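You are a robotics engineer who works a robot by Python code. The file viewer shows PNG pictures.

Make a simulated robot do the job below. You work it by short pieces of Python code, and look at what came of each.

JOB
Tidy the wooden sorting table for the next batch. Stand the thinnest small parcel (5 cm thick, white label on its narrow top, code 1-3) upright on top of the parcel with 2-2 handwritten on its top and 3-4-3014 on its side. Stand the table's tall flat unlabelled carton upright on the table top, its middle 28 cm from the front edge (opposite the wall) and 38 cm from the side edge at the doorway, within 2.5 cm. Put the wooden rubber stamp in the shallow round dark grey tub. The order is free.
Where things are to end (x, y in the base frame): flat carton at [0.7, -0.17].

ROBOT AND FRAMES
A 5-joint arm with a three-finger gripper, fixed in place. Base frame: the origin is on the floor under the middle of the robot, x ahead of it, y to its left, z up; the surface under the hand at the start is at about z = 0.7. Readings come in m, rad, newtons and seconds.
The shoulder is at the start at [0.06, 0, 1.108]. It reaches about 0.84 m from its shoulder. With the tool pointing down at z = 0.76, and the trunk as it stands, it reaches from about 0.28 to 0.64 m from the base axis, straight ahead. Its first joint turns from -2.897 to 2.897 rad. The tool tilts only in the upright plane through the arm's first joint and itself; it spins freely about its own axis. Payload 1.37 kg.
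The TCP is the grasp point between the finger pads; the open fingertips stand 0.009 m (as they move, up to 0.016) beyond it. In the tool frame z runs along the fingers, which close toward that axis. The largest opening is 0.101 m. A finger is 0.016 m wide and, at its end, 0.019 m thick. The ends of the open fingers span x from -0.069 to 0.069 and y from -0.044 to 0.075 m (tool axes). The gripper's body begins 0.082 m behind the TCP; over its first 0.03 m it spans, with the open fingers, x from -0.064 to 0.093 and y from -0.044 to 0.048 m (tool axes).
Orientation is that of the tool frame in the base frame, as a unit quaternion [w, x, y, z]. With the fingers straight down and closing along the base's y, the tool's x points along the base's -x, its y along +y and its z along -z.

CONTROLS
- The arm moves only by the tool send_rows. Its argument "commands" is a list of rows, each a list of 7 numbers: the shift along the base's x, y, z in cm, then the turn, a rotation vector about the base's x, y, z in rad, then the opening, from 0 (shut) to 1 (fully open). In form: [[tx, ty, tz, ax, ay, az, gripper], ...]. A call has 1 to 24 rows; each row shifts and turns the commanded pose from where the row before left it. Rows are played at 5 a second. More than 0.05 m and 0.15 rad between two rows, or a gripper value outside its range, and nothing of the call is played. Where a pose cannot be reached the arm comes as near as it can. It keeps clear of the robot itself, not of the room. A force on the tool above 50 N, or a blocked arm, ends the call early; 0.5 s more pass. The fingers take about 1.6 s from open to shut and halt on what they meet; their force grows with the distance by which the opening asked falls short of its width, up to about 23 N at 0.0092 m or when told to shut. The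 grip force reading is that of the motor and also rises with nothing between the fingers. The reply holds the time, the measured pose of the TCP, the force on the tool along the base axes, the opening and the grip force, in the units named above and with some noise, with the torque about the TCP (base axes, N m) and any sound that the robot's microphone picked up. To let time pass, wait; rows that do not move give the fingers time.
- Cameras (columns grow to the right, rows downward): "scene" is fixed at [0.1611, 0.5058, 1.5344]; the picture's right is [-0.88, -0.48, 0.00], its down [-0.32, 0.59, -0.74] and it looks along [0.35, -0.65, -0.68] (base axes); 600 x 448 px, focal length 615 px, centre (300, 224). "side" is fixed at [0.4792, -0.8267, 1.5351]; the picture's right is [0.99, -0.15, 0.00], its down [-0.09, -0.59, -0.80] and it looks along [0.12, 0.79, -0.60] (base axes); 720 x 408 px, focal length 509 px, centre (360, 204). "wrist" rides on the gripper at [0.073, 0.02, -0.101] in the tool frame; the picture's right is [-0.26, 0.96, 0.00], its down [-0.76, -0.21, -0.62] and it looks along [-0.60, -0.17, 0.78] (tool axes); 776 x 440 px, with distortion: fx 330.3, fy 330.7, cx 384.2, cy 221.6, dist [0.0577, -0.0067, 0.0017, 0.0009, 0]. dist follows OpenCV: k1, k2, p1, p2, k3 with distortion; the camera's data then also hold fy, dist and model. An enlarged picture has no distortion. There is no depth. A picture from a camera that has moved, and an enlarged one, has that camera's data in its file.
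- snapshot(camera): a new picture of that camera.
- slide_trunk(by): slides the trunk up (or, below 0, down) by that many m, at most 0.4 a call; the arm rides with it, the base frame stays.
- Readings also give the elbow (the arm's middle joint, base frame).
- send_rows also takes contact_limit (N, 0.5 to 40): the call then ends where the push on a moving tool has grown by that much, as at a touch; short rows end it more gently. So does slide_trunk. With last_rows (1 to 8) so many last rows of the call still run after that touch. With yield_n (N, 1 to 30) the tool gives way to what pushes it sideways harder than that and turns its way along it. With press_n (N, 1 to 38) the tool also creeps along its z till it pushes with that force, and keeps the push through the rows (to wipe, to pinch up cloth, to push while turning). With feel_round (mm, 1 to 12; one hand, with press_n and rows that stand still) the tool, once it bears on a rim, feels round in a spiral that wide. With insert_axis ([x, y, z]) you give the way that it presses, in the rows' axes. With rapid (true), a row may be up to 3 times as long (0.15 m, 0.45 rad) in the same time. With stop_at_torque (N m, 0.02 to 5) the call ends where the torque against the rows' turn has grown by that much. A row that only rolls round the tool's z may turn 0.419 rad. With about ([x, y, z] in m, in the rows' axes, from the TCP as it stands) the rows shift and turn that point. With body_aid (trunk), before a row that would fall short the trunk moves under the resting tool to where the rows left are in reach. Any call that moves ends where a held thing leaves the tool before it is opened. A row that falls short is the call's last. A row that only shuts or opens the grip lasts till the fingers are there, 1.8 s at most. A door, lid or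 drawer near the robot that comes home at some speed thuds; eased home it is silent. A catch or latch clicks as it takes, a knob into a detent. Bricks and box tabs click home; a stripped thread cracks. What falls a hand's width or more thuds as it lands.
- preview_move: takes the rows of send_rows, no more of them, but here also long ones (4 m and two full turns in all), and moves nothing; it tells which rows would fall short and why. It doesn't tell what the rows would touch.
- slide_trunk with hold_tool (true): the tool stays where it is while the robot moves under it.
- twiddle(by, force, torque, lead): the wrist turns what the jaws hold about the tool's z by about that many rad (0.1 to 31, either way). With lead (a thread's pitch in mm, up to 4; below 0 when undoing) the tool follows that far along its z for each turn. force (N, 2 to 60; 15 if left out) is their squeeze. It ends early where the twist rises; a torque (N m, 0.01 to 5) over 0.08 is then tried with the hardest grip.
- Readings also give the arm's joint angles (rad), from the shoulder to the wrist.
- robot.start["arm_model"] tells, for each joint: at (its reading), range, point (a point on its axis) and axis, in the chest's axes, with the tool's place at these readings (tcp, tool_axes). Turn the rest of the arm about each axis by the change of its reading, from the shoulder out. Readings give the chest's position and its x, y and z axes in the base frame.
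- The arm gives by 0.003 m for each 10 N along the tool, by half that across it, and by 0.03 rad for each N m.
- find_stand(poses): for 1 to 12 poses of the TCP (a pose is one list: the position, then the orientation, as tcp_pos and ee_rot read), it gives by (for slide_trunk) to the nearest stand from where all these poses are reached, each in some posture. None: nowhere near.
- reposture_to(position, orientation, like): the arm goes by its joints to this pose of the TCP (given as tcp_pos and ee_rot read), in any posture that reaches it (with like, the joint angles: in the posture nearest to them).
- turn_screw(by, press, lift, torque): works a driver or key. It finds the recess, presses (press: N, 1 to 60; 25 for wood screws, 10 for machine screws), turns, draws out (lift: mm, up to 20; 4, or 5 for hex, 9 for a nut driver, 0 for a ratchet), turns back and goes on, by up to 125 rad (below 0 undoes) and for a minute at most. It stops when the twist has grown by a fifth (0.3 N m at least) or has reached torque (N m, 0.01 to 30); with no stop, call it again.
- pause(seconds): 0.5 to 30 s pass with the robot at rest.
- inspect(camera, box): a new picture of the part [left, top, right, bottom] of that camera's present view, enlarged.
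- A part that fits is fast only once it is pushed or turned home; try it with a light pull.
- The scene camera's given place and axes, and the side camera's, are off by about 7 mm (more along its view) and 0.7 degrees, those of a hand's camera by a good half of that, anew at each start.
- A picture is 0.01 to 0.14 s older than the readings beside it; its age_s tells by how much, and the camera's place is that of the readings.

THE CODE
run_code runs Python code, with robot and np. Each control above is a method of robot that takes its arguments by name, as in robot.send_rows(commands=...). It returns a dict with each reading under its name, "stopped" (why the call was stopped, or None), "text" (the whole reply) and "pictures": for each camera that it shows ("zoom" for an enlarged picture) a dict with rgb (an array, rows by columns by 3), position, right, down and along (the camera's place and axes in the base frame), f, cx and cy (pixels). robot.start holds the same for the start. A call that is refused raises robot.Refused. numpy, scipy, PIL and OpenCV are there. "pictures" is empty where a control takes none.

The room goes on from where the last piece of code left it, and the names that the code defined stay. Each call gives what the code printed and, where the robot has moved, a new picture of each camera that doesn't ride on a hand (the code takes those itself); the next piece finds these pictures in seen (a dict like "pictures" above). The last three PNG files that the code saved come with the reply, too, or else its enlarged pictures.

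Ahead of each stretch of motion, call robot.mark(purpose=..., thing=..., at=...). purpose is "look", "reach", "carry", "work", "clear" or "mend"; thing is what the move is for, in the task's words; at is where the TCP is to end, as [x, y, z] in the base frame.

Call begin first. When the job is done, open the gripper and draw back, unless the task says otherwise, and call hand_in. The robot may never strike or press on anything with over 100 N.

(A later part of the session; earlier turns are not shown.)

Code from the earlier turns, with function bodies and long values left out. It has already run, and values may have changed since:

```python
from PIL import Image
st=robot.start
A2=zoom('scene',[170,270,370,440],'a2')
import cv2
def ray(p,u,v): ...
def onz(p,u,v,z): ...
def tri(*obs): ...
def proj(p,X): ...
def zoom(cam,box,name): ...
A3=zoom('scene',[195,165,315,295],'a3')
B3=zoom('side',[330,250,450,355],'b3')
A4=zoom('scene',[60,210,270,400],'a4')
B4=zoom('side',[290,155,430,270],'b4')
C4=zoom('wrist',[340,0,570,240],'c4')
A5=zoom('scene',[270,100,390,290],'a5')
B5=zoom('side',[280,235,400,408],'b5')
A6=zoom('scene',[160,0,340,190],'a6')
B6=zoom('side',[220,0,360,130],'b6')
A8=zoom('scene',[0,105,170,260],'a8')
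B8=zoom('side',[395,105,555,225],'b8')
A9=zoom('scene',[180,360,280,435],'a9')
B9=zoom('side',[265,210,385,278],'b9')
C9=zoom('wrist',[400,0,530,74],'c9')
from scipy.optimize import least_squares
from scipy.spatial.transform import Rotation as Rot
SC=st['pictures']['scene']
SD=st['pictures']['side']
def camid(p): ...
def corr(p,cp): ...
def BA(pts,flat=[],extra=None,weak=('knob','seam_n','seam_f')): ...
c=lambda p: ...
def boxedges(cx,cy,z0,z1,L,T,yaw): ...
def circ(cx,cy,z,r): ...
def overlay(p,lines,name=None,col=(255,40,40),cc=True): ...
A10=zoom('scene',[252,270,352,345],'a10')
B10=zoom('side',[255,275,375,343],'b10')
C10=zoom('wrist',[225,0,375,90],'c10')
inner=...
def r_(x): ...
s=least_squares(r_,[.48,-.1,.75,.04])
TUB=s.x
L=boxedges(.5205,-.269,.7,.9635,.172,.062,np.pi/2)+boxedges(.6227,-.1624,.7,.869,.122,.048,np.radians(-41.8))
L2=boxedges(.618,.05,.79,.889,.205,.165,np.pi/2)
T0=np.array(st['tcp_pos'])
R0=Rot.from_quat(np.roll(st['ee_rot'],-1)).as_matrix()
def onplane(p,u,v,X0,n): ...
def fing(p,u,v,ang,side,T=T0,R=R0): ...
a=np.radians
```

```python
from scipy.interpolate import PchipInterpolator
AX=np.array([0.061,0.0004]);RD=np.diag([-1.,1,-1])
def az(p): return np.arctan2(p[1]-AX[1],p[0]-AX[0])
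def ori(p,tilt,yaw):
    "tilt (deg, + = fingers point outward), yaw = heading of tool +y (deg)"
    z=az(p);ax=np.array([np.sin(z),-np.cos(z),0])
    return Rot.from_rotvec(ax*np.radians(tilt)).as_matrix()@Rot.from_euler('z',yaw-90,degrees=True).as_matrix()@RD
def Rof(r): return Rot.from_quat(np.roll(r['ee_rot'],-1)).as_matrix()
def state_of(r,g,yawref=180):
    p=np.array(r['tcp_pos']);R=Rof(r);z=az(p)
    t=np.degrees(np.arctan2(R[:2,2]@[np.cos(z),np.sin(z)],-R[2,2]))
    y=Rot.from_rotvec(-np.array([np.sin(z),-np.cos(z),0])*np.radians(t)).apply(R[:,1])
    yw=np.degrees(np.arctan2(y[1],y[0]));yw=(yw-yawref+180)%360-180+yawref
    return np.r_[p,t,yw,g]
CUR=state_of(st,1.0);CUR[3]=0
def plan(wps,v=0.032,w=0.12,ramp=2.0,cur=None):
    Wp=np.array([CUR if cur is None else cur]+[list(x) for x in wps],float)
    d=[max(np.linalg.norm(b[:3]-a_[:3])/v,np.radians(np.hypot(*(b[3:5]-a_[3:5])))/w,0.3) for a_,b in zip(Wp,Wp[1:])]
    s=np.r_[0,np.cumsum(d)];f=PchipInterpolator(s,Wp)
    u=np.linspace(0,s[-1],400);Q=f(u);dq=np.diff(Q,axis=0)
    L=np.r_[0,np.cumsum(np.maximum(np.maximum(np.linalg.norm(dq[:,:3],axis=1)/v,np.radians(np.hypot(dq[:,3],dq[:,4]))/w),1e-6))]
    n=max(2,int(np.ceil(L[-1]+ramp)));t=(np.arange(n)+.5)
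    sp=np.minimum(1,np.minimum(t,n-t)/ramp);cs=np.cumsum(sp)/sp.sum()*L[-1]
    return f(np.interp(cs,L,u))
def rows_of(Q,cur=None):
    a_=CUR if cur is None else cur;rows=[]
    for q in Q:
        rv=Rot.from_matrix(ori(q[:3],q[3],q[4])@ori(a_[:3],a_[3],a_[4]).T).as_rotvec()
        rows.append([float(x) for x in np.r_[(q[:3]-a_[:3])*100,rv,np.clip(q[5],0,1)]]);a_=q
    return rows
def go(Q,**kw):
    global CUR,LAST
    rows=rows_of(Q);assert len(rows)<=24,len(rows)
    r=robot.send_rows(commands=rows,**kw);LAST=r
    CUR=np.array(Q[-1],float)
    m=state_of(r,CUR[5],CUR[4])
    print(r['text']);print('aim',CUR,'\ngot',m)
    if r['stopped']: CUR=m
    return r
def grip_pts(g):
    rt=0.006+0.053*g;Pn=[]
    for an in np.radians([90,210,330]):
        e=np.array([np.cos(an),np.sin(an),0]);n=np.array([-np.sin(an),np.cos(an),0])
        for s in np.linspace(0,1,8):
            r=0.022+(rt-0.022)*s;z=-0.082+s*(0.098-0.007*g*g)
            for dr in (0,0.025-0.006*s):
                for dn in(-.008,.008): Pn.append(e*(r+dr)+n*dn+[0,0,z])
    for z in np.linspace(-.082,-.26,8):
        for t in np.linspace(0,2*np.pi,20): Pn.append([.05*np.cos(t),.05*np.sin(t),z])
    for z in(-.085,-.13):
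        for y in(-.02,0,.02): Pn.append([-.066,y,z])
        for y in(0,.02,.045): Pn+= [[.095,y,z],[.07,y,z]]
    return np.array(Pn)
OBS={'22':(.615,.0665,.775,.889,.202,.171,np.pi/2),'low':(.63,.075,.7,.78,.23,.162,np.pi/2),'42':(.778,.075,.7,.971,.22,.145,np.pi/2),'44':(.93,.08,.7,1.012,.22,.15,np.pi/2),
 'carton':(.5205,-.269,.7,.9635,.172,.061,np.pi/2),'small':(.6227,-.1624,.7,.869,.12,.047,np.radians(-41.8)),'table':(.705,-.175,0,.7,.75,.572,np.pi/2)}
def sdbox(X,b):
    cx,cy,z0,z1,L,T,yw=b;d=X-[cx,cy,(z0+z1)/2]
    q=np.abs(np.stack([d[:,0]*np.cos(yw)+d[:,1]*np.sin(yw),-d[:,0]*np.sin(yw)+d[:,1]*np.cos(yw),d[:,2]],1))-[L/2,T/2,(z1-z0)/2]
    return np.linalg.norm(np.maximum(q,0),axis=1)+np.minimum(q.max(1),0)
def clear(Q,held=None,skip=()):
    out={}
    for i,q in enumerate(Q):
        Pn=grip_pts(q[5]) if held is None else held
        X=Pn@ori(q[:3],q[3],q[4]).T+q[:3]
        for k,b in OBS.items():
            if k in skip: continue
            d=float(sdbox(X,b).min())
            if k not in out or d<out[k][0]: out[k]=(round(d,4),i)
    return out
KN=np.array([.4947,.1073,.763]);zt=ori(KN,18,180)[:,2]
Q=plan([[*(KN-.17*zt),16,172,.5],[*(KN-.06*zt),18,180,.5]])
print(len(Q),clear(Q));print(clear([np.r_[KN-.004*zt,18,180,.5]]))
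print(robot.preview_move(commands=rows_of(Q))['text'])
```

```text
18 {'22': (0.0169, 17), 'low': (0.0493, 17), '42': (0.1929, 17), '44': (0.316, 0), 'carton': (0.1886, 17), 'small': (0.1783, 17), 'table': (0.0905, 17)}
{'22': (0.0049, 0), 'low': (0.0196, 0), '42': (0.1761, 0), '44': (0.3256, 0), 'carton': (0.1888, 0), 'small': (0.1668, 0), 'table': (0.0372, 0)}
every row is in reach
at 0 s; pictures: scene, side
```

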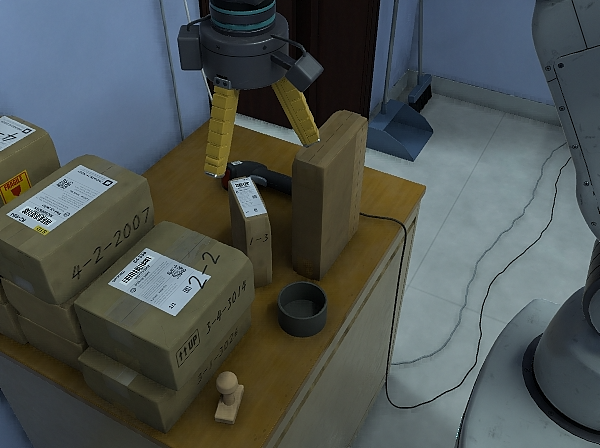

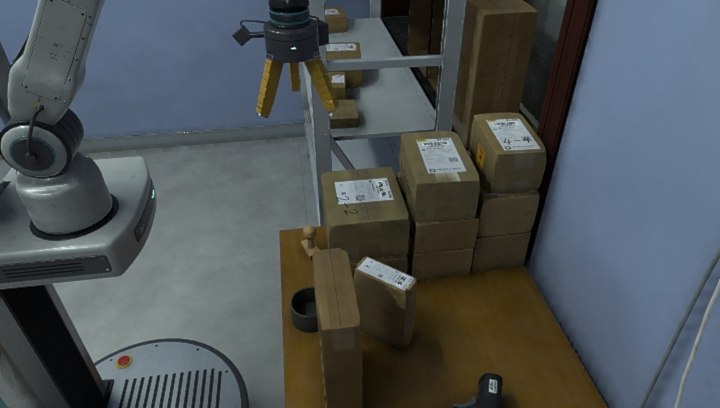

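```python
robot.mark(purpose='reach',thing='wooden rubber stamp',at=[float(x) for x in KN-.004*zt])
r=go(Q)
W1=robot.snapshot(camera='wrist')['pictures']['wrist'];Image.fromarray(W1['rgb']).save('w1.png')
print('knob predicted',proj(c(W1),KN),proj(W1,KN))
A11=zoom('scene',[150,250,370,435],'a11');B11=zoom('side',[225,130,385,270],'b11')
R1=Rof(r);T1=np.array(r['tcp_pos'])
```

```text
clock: 4.6
tcp_pos: [0.4767, 0.102, 0.82]
ee_rot: [0.133, -0.695, 0.702, -0.081]
wrist_force: [0.5, 0.3, 0.8]
moment: [-0.01, 0.0, 0.0]
width: 0.05
grip_force: 3.0
joint angles: [-0.239, 0.873, 0.0, 2.112, 0.0, -0.155, -1.325]
elbow: [0.3297, 0.0657, 1.2981]
joints allow a turn about the tool's z of: [4.189, -1.571]
trunk travel left (down, up): [-0.507, 0.083]
chest position: [0.0011, 0.0014, 1.1092]
chest axes: [[1.0, 0.0, -0.0001], [0.0, 1.0, -0.001], [0.0001, 0.001, 1.0]]
aim [  0.4767   0.1029   0.8201  18.     180.       0.5   ] 
got [  0.4767   0.102    0.82    17.9165 179.4435   0.5   ]
knob predicted [[382.2185 144.7791]] [[382.8562 144.6335]]
at 5 s; pictures: scene, side, w1.png, a11.png, b11.png
```

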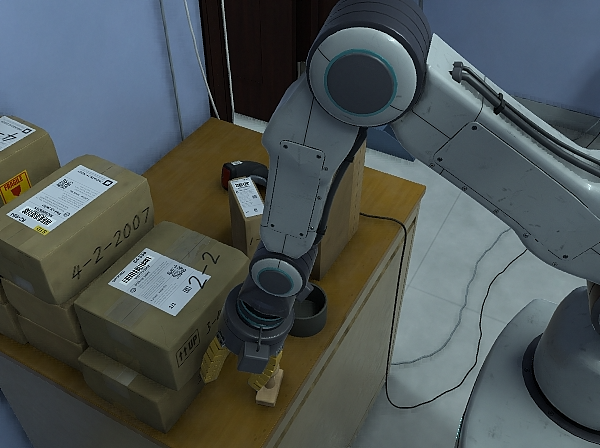

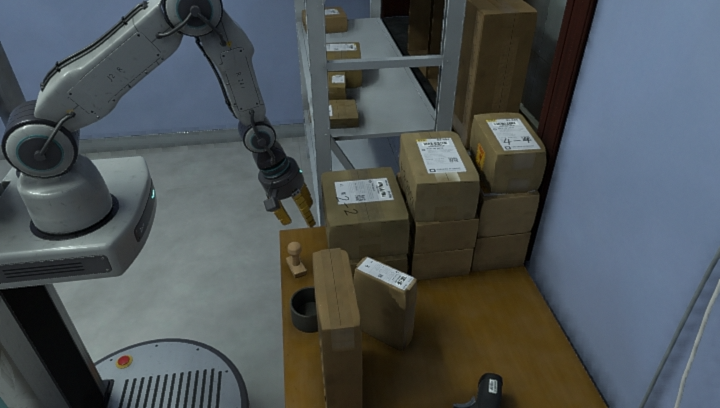

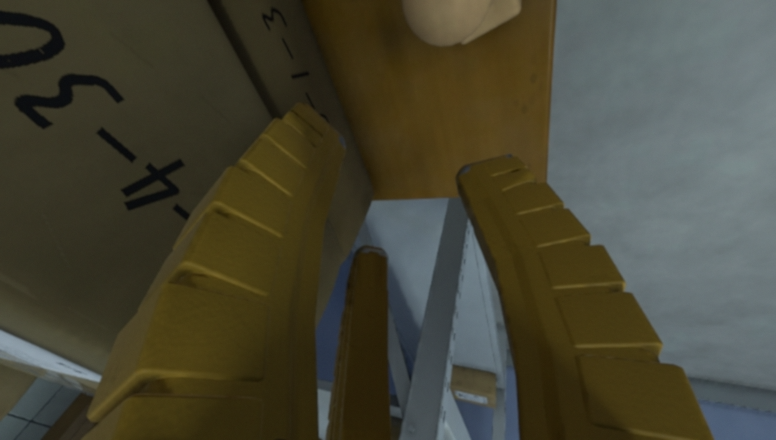

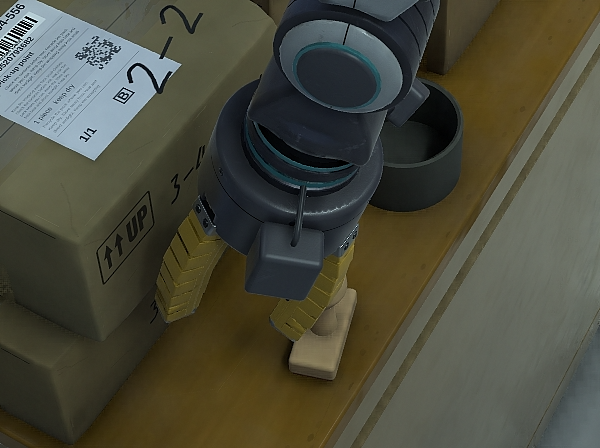

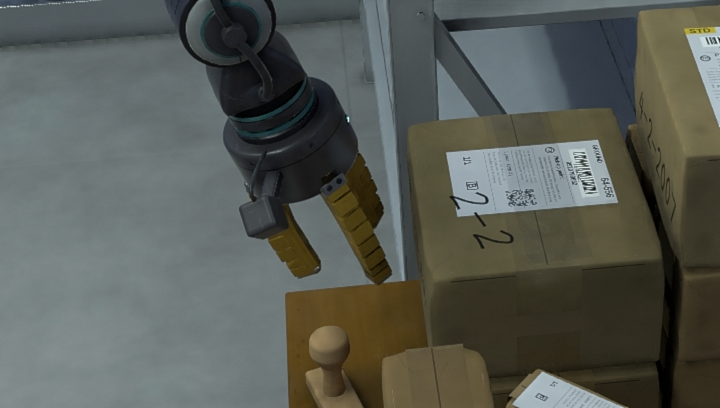

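```python
B12=zoom('side',[240,222,360,290],'b12')
A12=zoom('scene',[215,345,315,420],'a12')
d=np.abs(seen['side']['rgb'].astype(int)-SD['rgb'].astype(int)).max(2)
d2=np.abs(seen['scene']['rgb'].astype(int)-SC['rgb'].astype(int)).max(2)
D=np.zeros((448,1320),np.uint8);D[:408,:720]=np.clip(d*5,0,255);D[:,720:]=np.clip(d2*5,0,255)
Image.fromarray(D).save('d.png')
```

```text
at 5 s; pictures: b12.png, a12.png, d.png
```

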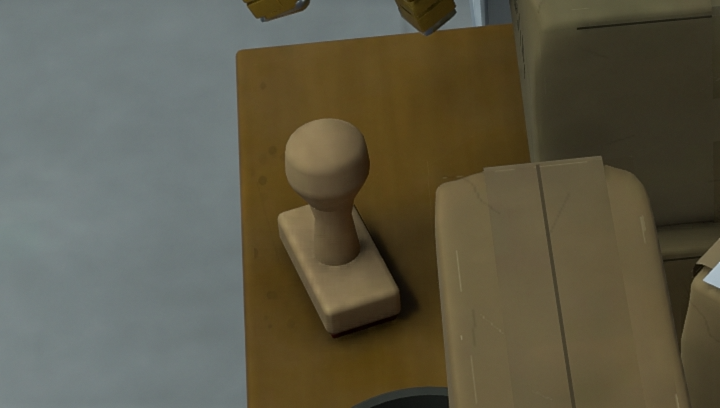

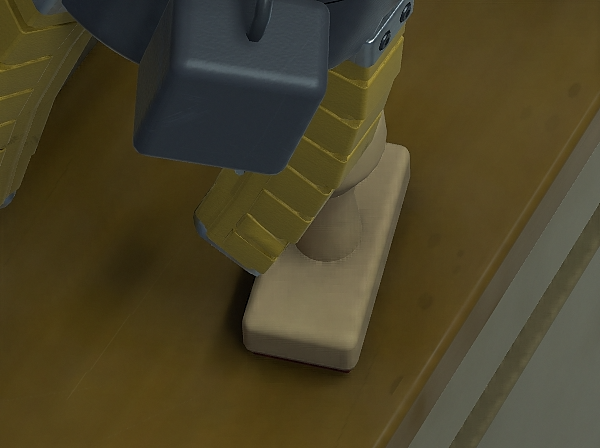

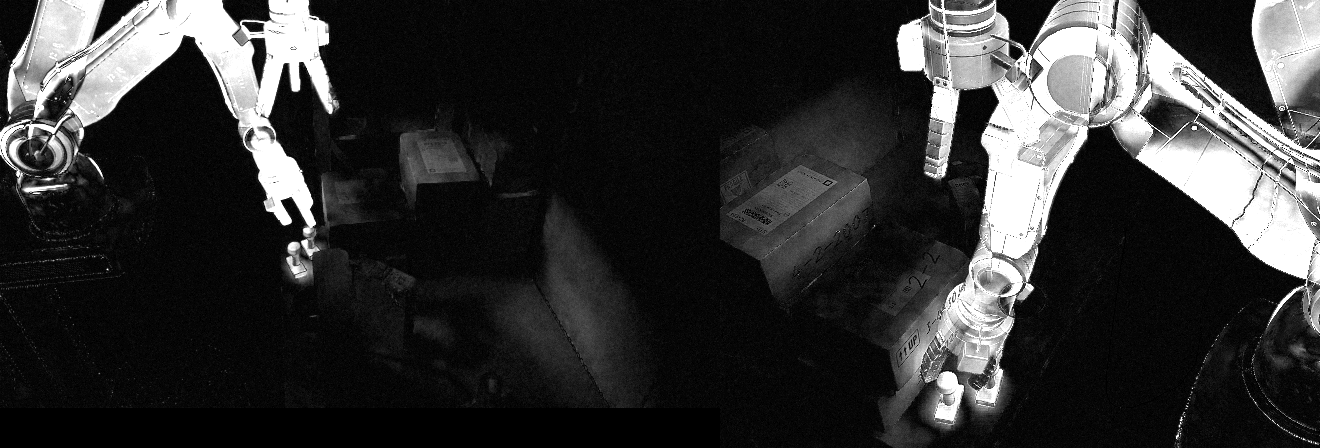

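```python
print('knob',onz(c(B12),327.5,162,.762),tri((c(B12),327.5,162),(c(W1),445.5,-2)))
print('base',[onz(c(p),u,v,.714)[:2] for p,u,v in [(A12,241,326),(A12,358,346),(A12,410,147),(B12,277,211),(B12,326,312),(B12,401,291)]],onz(c(W1),523,11,.714))
# finger tips in tool frame
def fw(u,v,ang,p=None,T=None,R=None): return fing(c(p),u,v,a(ang),.008,T,R)
print('f90 wrist inner edge',[fing(c(W1),u,v,a(90),-.006,T1,R1) for u,v in [(457,178),(470,222),(505,320),(520,430)]])
print('f90 wrist outer edge',[fing(c(W1),u,v,a(90),.008,T1,R1) for u,v in [(517,158),(546,183),(570,210),(603,246),(660,343)]])
print('f90 side',[fing(c(B11),u,v,a(90),.008,T1,R1) for u,v in [(318,270),(298,278),(285,262),(272,240)]])
print('tip f330',(tri((c(B11),385,281),(c(W1),340,137))[0]-T1)@R1, 'tip 90',(tri((c(B11),319,268),(c(W1),461,172))[0]-T1)@R1)
G3=zoom('side',[240,165,360,233],'g3')
G4=zoom('scene',[185,315,300,400],'g4')
G5=zoom('wrist',[250,80,600,300],'g5')
```

```text
knob [0.4566 0.0524 0.762 ] (array([0.4549, 0.0525, 0.7612]), [0.0018, 0.0018])
base [array([0.4624, 0.0861]), array([0.4335, 0.0767]), array([0.4516, 0.0187]), array([0.4342, 0.0809]), array([0.4508, 0.0215]), array([0.4797, 0.0286])] [0.4278 0.0752 0.714 ]
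f90 wrist inner edge [(np.float64(0.0316), np.float64(0.0205)), (np.float64(0.031), np.float64(-0.0092)), (np.float64(0.0315), np.float64(-0.0494)), (np.float64(0.0273), np.float64(-0.0736))]
f90 wrist outer edge [(np.float64(0.0507), np.float64(0.0026)), (np.float64(0.0537), np.float64(-0.0149)), (np.float64(0.0546), np.float64(-0.0288)), (np.float64(0.0557), np.float64(-0.0432)), (np.float64(0.0529), np.float64(-0.067))]
f90 side [(np.float64(0.0269), np.float64(0.0062)), (np.float64(0.0443), np.float64(0.0076)), (np.float64(0.0469), np.float64(-0.0123)), (np.float64(0.0469), np.float64(-0.0374))]
tip f330 [ 0.0165 -0.0161  0.0347] tip 90 [-0.0002  0.0305  0.0131]
at 5 s; pictures: g3.png, g4.png, g5.png
```

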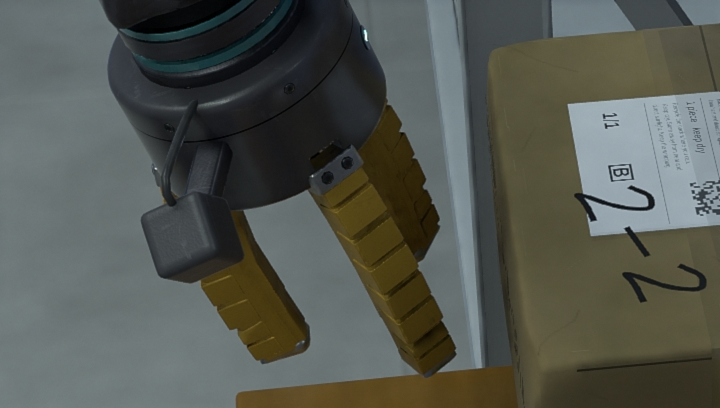

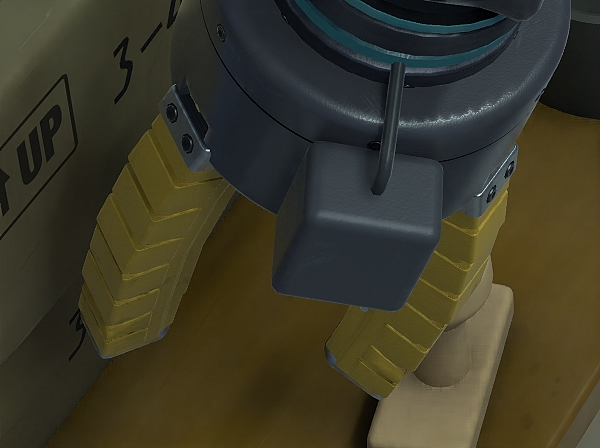

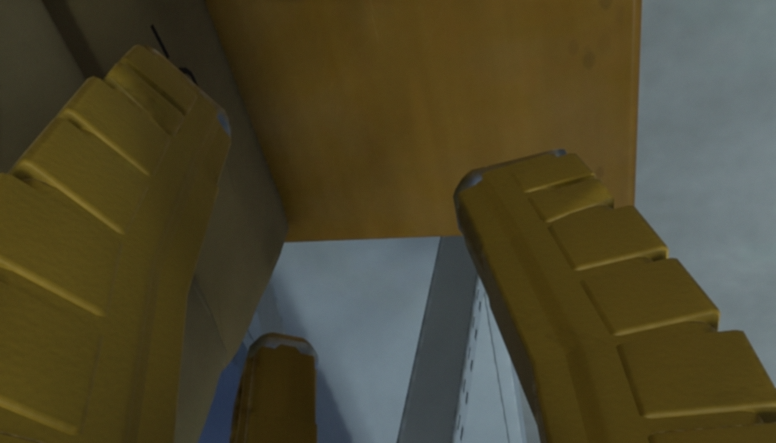

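```python
def grip_pts(g):
    rt=np.interp(g,[0,.5,1],[0.002,.025,.060]);rk=np.interp(g,[0,.5,1],[.024,.031,.040]);zt_=np.interp(g,[0,.6,1],[.010,.016,.009]);Pn=[]
    for an in np.radians([90,210,330]):
        e=np.array([np.cos(an),np.sin(an),0]);n=np.array([-np.sin(an),np.cos(an),0])
        for z in np.linspace(-.082,zt_,12):
            r=np.interp(z,[-.082,-.045,zt_],[.022,rk,rt])
            for dr in (0,np.interp(z,[-.082,zt_],[.025,.019])):
                for dn in(-.008,.008): Pn.append(e*(r+dr)+n*dn+[0,0,z])
    for z in np.linspace(-.082,-.26,8):
        for t in np.linspace(0,2*np.pi,30): Pn.append([.05*np.cos(t),.05*np.sin(t),z])
    for z in(-.085,-.105,-.13):
        for y in(-.02,0,.02): Pn.append([-.066,y,z])
        for y in(0,.02,.045): Pn+= [[.095,y,z],[.07,y,z]]
    return np.array(Pn)
KN=np.array([.4563,.0527,.764]);zt=ori(KN,10,180)[:,2]
Q=plan([[*(KN-.050*zt+[.002,.005,0]),11,180,.56],[*(KN-.03*zt),10,180,.56],[*KN,10,180,.56]],v=.016)
print(len(Q),clear(Q))
print([round(float(np.linalg.norm(grip_pts(q[5])@ori(q[:3],q[3],q[4]).T+q[:3]-KN,axis=1).min()-.016),4) for q in Q])
robot.mark(purpose='reach',thing='wooden rubber stamp',at=[float(x) for x in KN])
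r=go(Q)
W2=robot.snapshot(camera='wrist')['pictures']['wrist']
overlay(W2,circ(KN[0],KN[1],.763,.016)+boxedges(KN[0],KN[1],.7,.715,.061,.03,a(107.5)),'w2')
B13=zoom('side',[235,200,365,290],'b13')
```

```text
9 {'22': (0.0224, 0), 'low': (0.0526, 0), '42': (0.1984, 0), '44': (0.3479, 0), 'carton': (0.1469, 8), 'small': (0.1539, 8), 'table': (0.0408, 8)}
[0.0367, 0.0306, 0.0262, 0.026, 0.0244, 0.0176, 0.0138, 0.0146, 0.0152]
clock: 7.0
tcp_pos: [0.4552, 0.0529, 0.765]
ee_rot: [0.068, -0.704, 0.704, -0.053]
wrist_force: [-1.2, 0.0, 0.8]
moment: [0.0, 0.0, 0.0]
width: 0.0552
grip_force: 2.9
joint angles: [-0.131, 1.016, 0.0, 2.059, 0.0, -0.108, -1.44]
elbow: [0.3621, 0.0426, 1.2593]
joints allow a turn about the tool's z of: [4.363, -1.571]
trunk travel left (down, up): [-0.507, 0.083]
chest position: [0.0012, 0.0013, 1.1092]
chest axes: [[1.0, 0.0, -0.0002], [0.0, 1.0, -0.0009], [0.0002, 0.0009, 1.0]]
aim [  0.4563   0.0527   0.764   10.     180.       0.56  ] 
got [  0.4552   0.0529   0.765    9.898  180.0077   0.56  ]
at 7 s; pictures: scene, side, w2.png, b13.png
```

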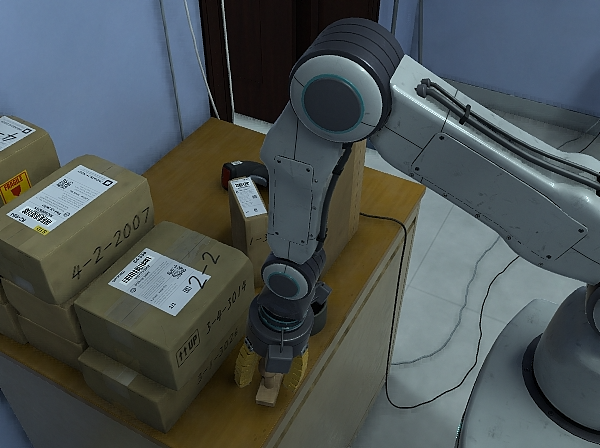

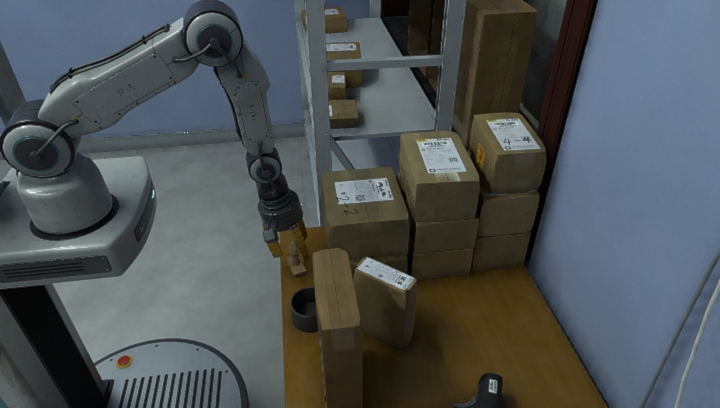

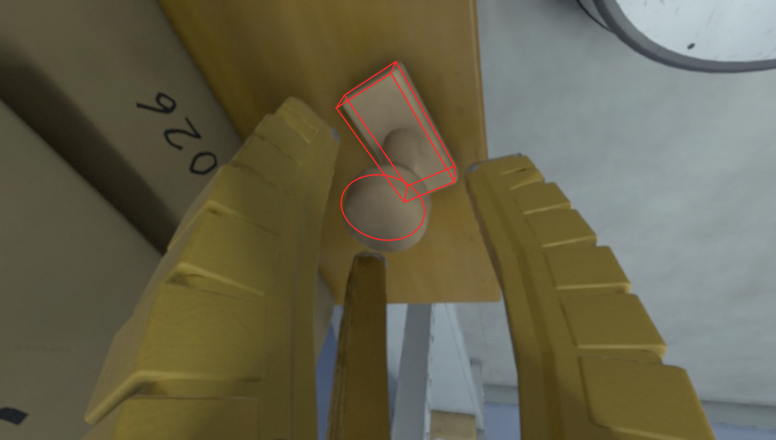

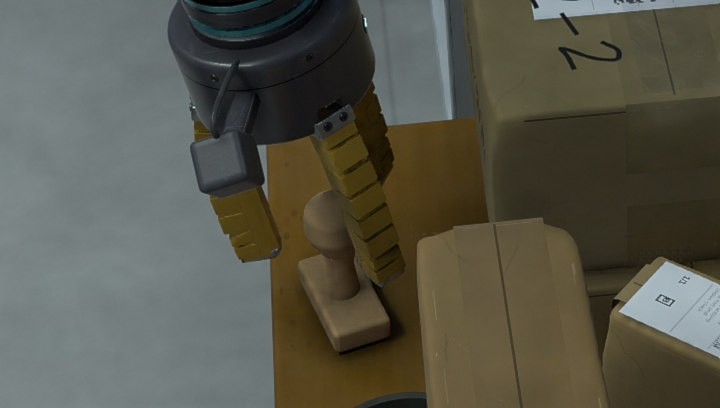

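```python
def grip(g):
    q=CUR.copy();q[5]=g;return go([q])
r=grip(0.15)
W3=robot.snapshot(camera='wrist')['pictures']['wrist']
overlay(W3,circ(KN[0],KN[1],.763,.016)+boxedges(KN[0],KN[1],.7,.715,.061,.03,a(107.5)),'w3')
B13=zoom('side',[235,200,365,290],'b13')
```

```text
clock: 8.2
tcp_pos: [0.4564, 0.0525, 0.7657]
ee_rot: [-0.069, 0.705, -0.704, 0.054]
wrist_force: [0.8, -0.1, 1.9]
mean force: [-0.09, -0.1, 0.4]
moment: [-0.05, -0.05, -0.04]
width: 0.0239
grip_force: 24.0
joint angles: [-0.129, 1.014, 0.0, 2.061, 0.0, -0.11, -1.442]
elbow: [0.3621, 0.0426, 1.2593]
joints allow a turn about the tool's z of: [4.363, -1.571]
trunk travel left (down, up): [-0.507, 0.083]
chest position: [0.0011, 0.0012, 1.1093]
chest axes: [[1.0, 0.0, -0.0001], [0.0, 1.0, -0.0008], [0.0001, 0.0008, 1.0]]
aim [  0.4563   0.0527   0.764   10.     180.       0.15  ] 
got [  0.4564   0.0525   0.7657  10.0512 180.0892   0.15  ]
at 8 s; pictures: scene, side, w3.png, b13.png
```

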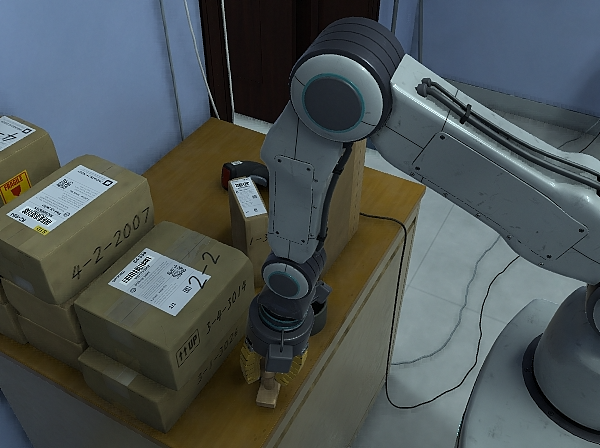

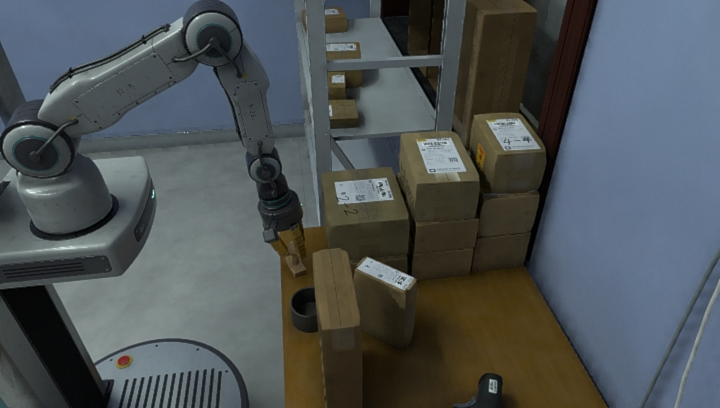

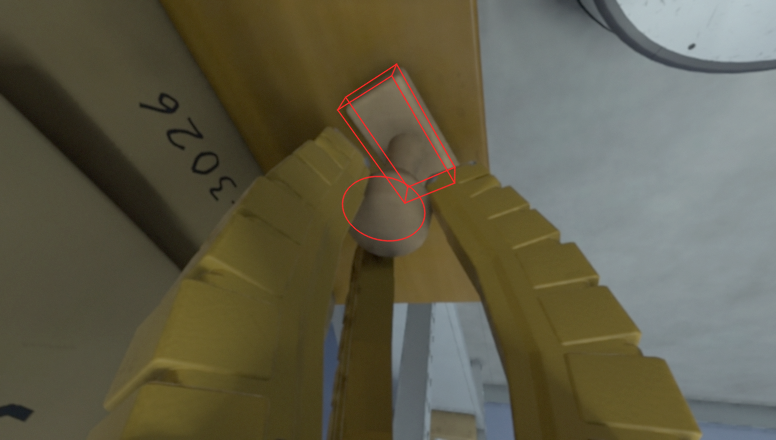

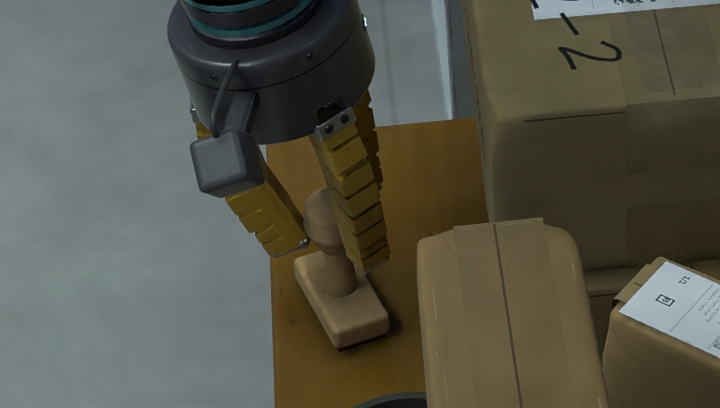

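```python
TT=np.array([TUB[0]+.0015,TUB[1],.822])
yw=180+np.degrees(az(TT)-az(CUR))
Q=plan([[.4563,.050,.80,10,180,.15],[.462,.01,.832,10,174,.15],[.478,-.075,.832,10,yw+3,.15],[*TT,10,yw,.15]],v=.022)
print(len(Q),clear(Q),clear([[*TT[:2],.768,10,yw,.42]]))
robot.mark(purpose='carry',thing='wooden rubber stamp',at=[float(TT[0]),float(TT[1]),.767])
r=go(Q)
W4=robot.snapshot(camera='wrist')['pictures']['wrist']
A14=zoom('scene',[245,255,365,345],'a14');B14=zoom('side',[240,250,375,340],'b14')
T=np.array(r['tcp_pos'])
L=circ(*TUB)+boxedges(TUB[0],TUB[1],T[2]-.0635,T[2]-.049,.061,.03,a(107.5+yw-180))
overlay(W4,L,'w4');overlay(A14,L,'a14');overlay(B14,L,'b14');
```

```text
12 {'22': (0.0226, 8), 'low': (0.065, 8), '42': (0.1925, 11), '44': (0.341, 11), 'carton': (0.0404, 11), 'small': (0.0675, 11), 'table': (0.0528, 0)} {'22': (0.0205, 0), 'low': (0.0447, 0), '42': (0.1887, 0), '44': (0.3373, 0), 'carton': (0.0367, 0), 'small': (0.0548, 0), 'table': (0.0469, 0)}
clock: 11.1
tcp_pos: [0.4814, -0.0993, 0.8218]
ee_rot: [0.057, -0.567, 0.819, -0.063]
wrist_force: [0.2, 0.8, -0.1]
moment: [-0.01, 0.0, 0.0]
width: 0.0229
grip_force: 24.8
joint angles: [0.234, 0.887, 0.0, 1.96, 0.0, 0.122, -1.445]
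elbow: [0.3371, -0.0644, 1.2958]
joints allow a turn about the tool's z of: [4.363, -1.571]
trunk travel left (down, up): [-0.507, 0.083]
chest position: [0.0012, 0.0007, 1.1092]
chest axes: [[1.0, 0.0, -0.0002], [0.0, 1.0, -0.0004], [0.0002, 0.0004, 1.0]]
aim [  0.4825  -0.098    0.822   10.     159.3245   0.15  ] 
got [  0.4814  -0.0993   0.8218   9.7499 159.3878   0.15  ]
at 11 s; pictures: scene, side, w4.png, a14.png, b14.png
```

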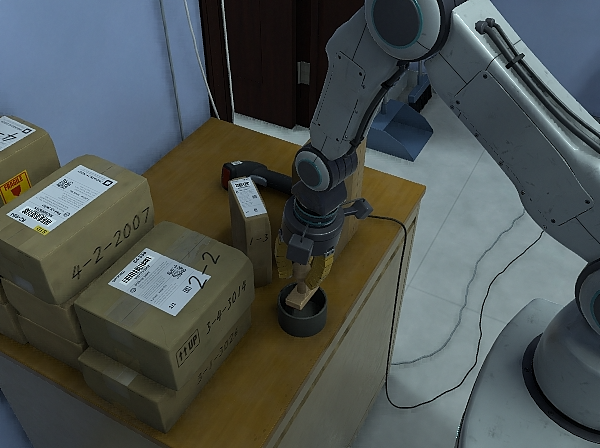

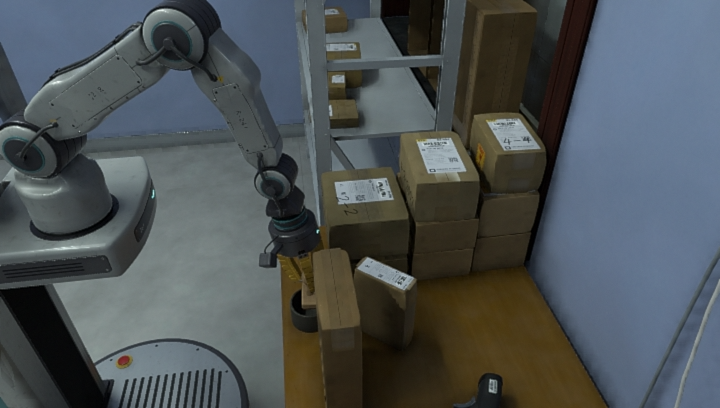

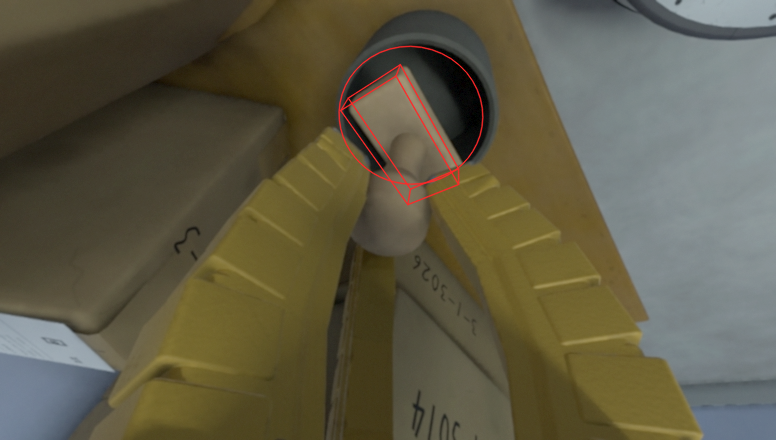

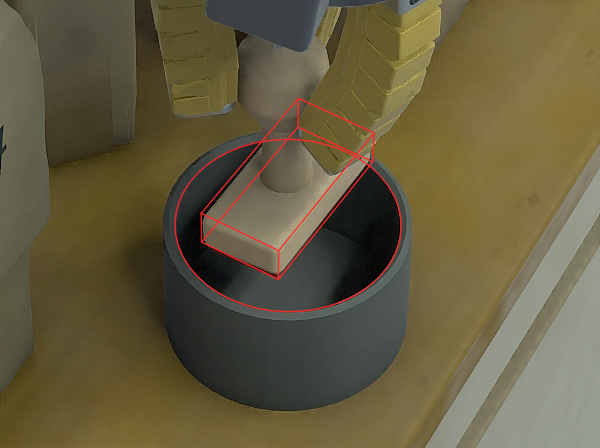

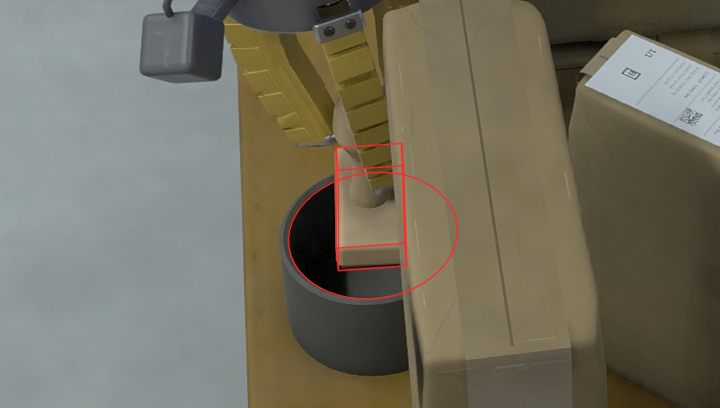

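```python
Q=np.array([[TT[0]-.0005,TT[1],z,10,yw,.15] for z in (.812,.80,.788,.778,.773,.770,.7675,.7655,.7635,.762)])
r=go(Q,contact_limit=3)
W4=robot.snapshot(camera='wrist')['pictures']['wrist']
A14=zoom('scene',[245,255,365,345],'a14');B14=zoom('side',[240,250,375,340],'b14')
overlay(W4,[],'w4');
```

```text
clock: 14.2
tcp_pos: [0.4842, -0.0999, 0.7702]
ee_rot: [0.057, -0.567, 0.819, -0.065]
wrist_force: [0.6, 0.3, 0.6]
moment: [-0.03, -0.02, 0.01]
width: 0.0229
grip_force: 25.4
joint angles: [0.234, 1.028, 0.0, 1.913, 0.0, 0.028, -1.445]
elbow: [0.3629, -0.0708, 1.252]
joints allow a turn about the tool's z of: [4.363, -1.571]
trunk travel left (down, up): [-0.508, 0.082]
chest position: [0.0012, 0.0008, 1.1092]
chest axes: [[1.0, 0.0, -0.0002], [0.0, 1.0, -0.0004], [0.0002, 0.0004, 1.0]]
stopped in row 8: the force on the tool changed by as much as was asked; the commanded pose now lies on the row's line, as far along as the tool got
aim [  0.482   -0.098    0.762   10.     159.3245   0.15  ] 
got [  0.4842  -0.0999   0.7702   9.9197 159.4011   0.15  ]
at 14 s; pictures: scene, side, a14.png, b14.png, w4.png
```

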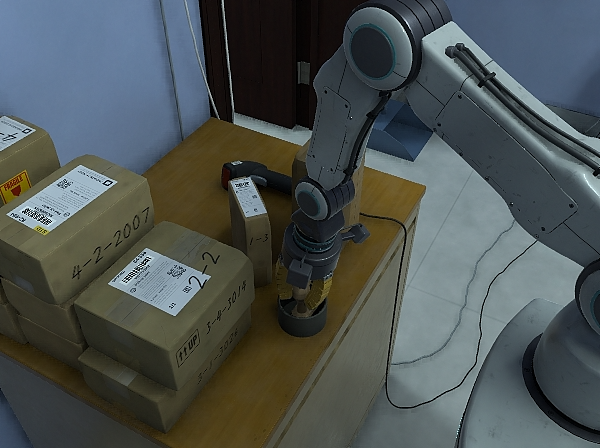

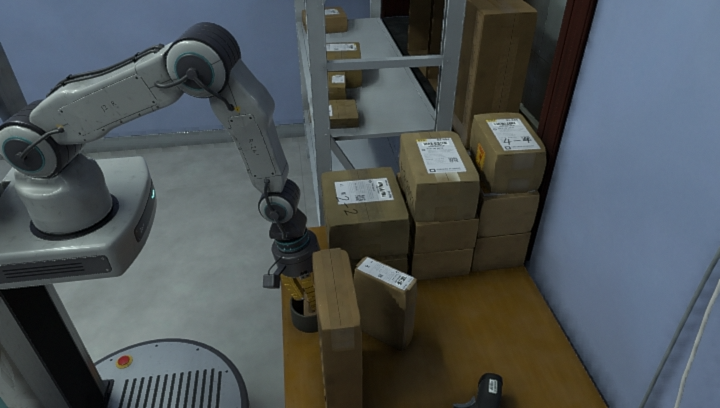

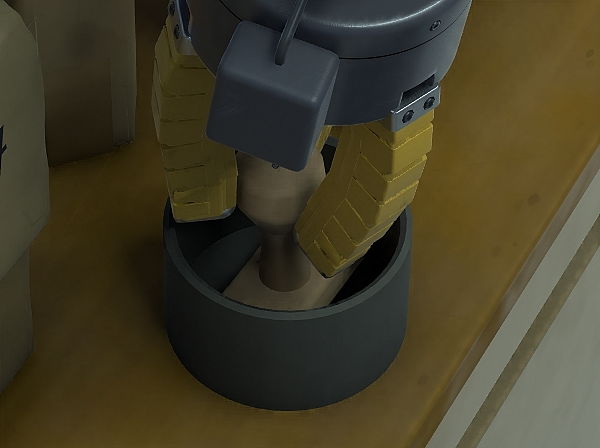

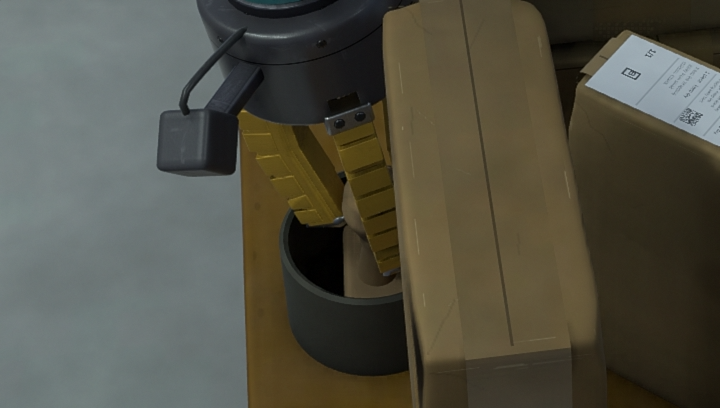

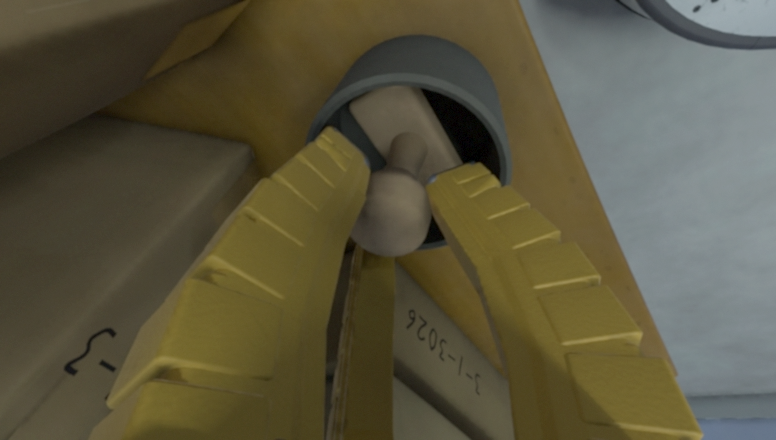

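```python
SM=(.6222,-.1622,.7,.869,.118,.046,np.radians(-41.8))
L=boxedges(*SM)
overlay(A3,L,'o1');overlay(B3,L,'o2');overlay(W4,L+boxedges(*OBS['carton']),'o3')
u=np.array([np.cos(SM[6]),np.sin(SM[6]),0]);G=np.array([SM[0],SM[1],.845])-u*(.059-.0315)
print(G)
zt=ori(CUR[:3],10,CUR[4])[:,2]
cur=CUR.copy();cur[5]=.42
Q=plan([[*(CUR[:3]-.035*zt),10,152,.42],[.487,-.092,.875,6,105,.45],[.54,-.10,.918,2,58,.6],[G[0]-.008,G[1]+.008,.912,0,26,.82],[G[0],G[1],.895,0,18.2,.85]],w=.14,cur=cur)
print(len(Q),clear(Q),clear([[*G,0,18.2,.85]]))
```

```text
code10:14: RuntimeWarning: invalid value encountered in cast
  cv2.polylines(im,[(uv*16).astype(np.int32)],False,col,1,cv2.LINE_AA,4)
[ 0.6017 -0.1439  0.845 ]
20 {'22': (0.0169, 11), 'low': (0.0459, 0), '42': (0.0852, 17), '44': (0.2088, 19), 'carton': (0.0196, 19), 'small': (0.0209, 19), 'table': (0.0569, 0)} {'22': (0.0413, 0), 'low': (0.0747, 0), '42': (0.0876, 0), '44': (0.2088, 0), 'carton': (0.0142, 0), 'small': (0.0088, 0), 'table': (0.1334, 0)}
at 14 s; pictures: o1.png, o2.png, o3.png
```

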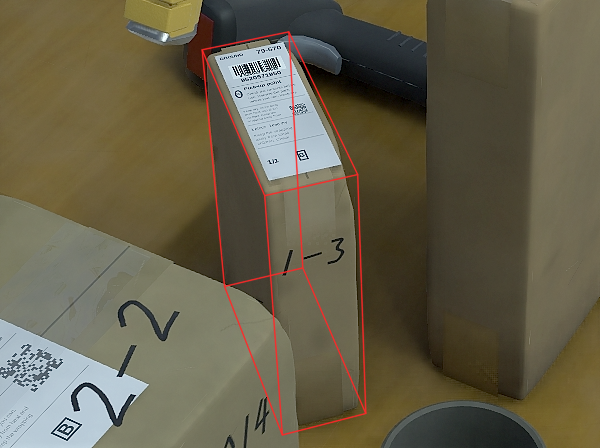

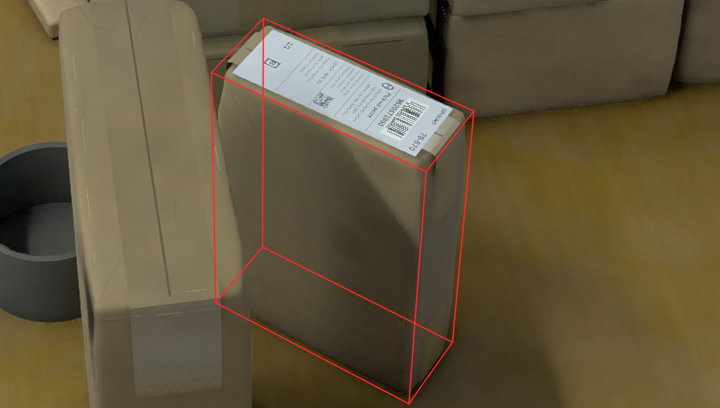

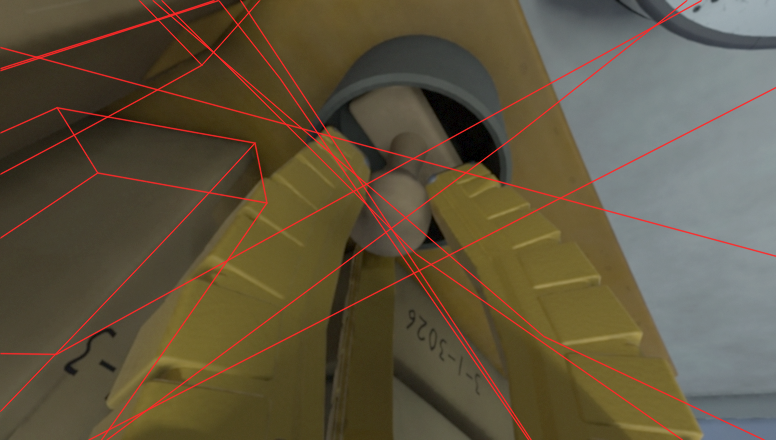

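```python
def overlay(p,lines,name=None,col=(255,40,40),cc=True):
    q=c(p) if cc else p
    im=np.ascontiguousarray((255*(p['rgb']/255.)**0.7).astype(np.uint8))
    for l in lines:
        if len(l)==2: l=np.linspace(l[0],l[1],30)
        d=l-q['position'];ok=d@q['along']/np.linalg.norm(d,axis=1)>0.55
        if ok.sum()<2: continue
        uv=proj(q,l[ok])
        cv2.polylines(im,[(uv*16).astype(np.int32)],False,col,1,cv2.LINE_AA,4)
    if name: Image.fromarray(im).save(name+'.png')
    return im
UP=CUR[:3]-.035*zt
robot.mark(purpose='clear',thing='wooden rubber stamp',at=[float(x) for x in UP])
r=go(np.array([[*CUR[:5],.43]]+[[*(CUR[:3]-d*zt),CUR[3],CUR[4],.43+g_] for d,g_ in((.006,0),(.019,.02),(.035,.04))]))
if not r['stopped']:
    Q=plan([[.485,-.094,.875,6,110,.47],[.54,-.10,.918,2,60,.6],[G[0]-.008,G[1]+.008,.912,0,26,.82],[G[0],G[1],.895,0,18.2,.85]],w=.14)
    print(len(Q),clear(Q))
    pv=robot.preview_move(commands=rows_of(Q))['text'];print(pv)
    if 'every row' in pv:
        robot.mark(purpose='reach',thing='thinnest small parcel, code 1-3',at=[float(x) for x in G])
        r=go(Q)
W5=robot.snapshot(camera='wrist')['pictures']['wrist']
A15=zoom('scene',[170,130,370,345],'a15');B15=zoom('side',[280,190,450,355],'b15')
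L=boxedges(*SM)
overlay(W5,L,'w5');overlay(A15,L,'a15');overlay(B15,L,'b15');
```

```text
clock: 16.1
tcp_pos: [0.4759, -0.0986, 0.8065]
ee_rot: [0.057, -0.567, 0.819, -0.065]
wrist_force: [0.1, 0.0, -0.2]
moment: [-0.02, 0.01, -0.01]
width: 0.0464
grip_force: 3.5
joint angles: [0.232, 0.92, 0.0, 1.979, 0.0, 0.07, -1.443]
elbow: [0.3441, -0.0657, 1.2838]
joints allow a turn about the tool's z of: [4.363, -1.571]
trunk travel left (down, up): [-0.508, 0.082]
chest position: [0.0012, 0.0007, 1.1092]
chest axes: [[1.0, 0.0, -0.0002], [0.0, 1.0, -0.0004], [0.0002, 0.0004, 1.0]]
aim [  0.4783  -0.0985   0.8047   9.9197 159.4011   0.47  ] 
got [  0.4759  -0.0986   0.8065   9.9199 159.3998   0.47  ]
20 {'22': (0.0175, 11), 'low': (0.0505, 0), '42': (0.0852, 17), '44': (0.2088, 19), 'carton': (0.0196, 19), 'small': (0.0209, 19), 'table': (0.0862, 0)}
every row is in reach
clock: 20.9
tcp_pos: [0.6013, -0.1467, 0.8933]
ee_rot: [0.0, 0.588, 0.809, 0.0]
wrist_force: [0.5, 0.0, -1.0]
moment: [0.0, 0.01, 0.01]
width: 0.0848
grip_force: 1.6
joint angles: [0.264, 1.089, 0.0, 1.023, 0.0, 1.03, 0.995]
elbow: [0.3645, -0.0824, 1.2314]
joints allow a turn about the tool's z of: [1.92, -4.014]
trunk travel left (down, up): [-0.508, 0.082]
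chest position: [0.0015, 0.0006, 1.1092]
chest axes: [[1.0, 0.0, -0.0005], [0.0, 1.0, -0.0003], [0.0005, 0.0003, 1.0]]
aim [ 0.6017 -0.1439  0.895   0.     18.2     0.85  ] 
got [ 0.6013 -0.1467  0.8933  0.     17.9789  0.85  ]
at 21 s; pictures: scene, side, w5.png, a15.png, b15.png
```

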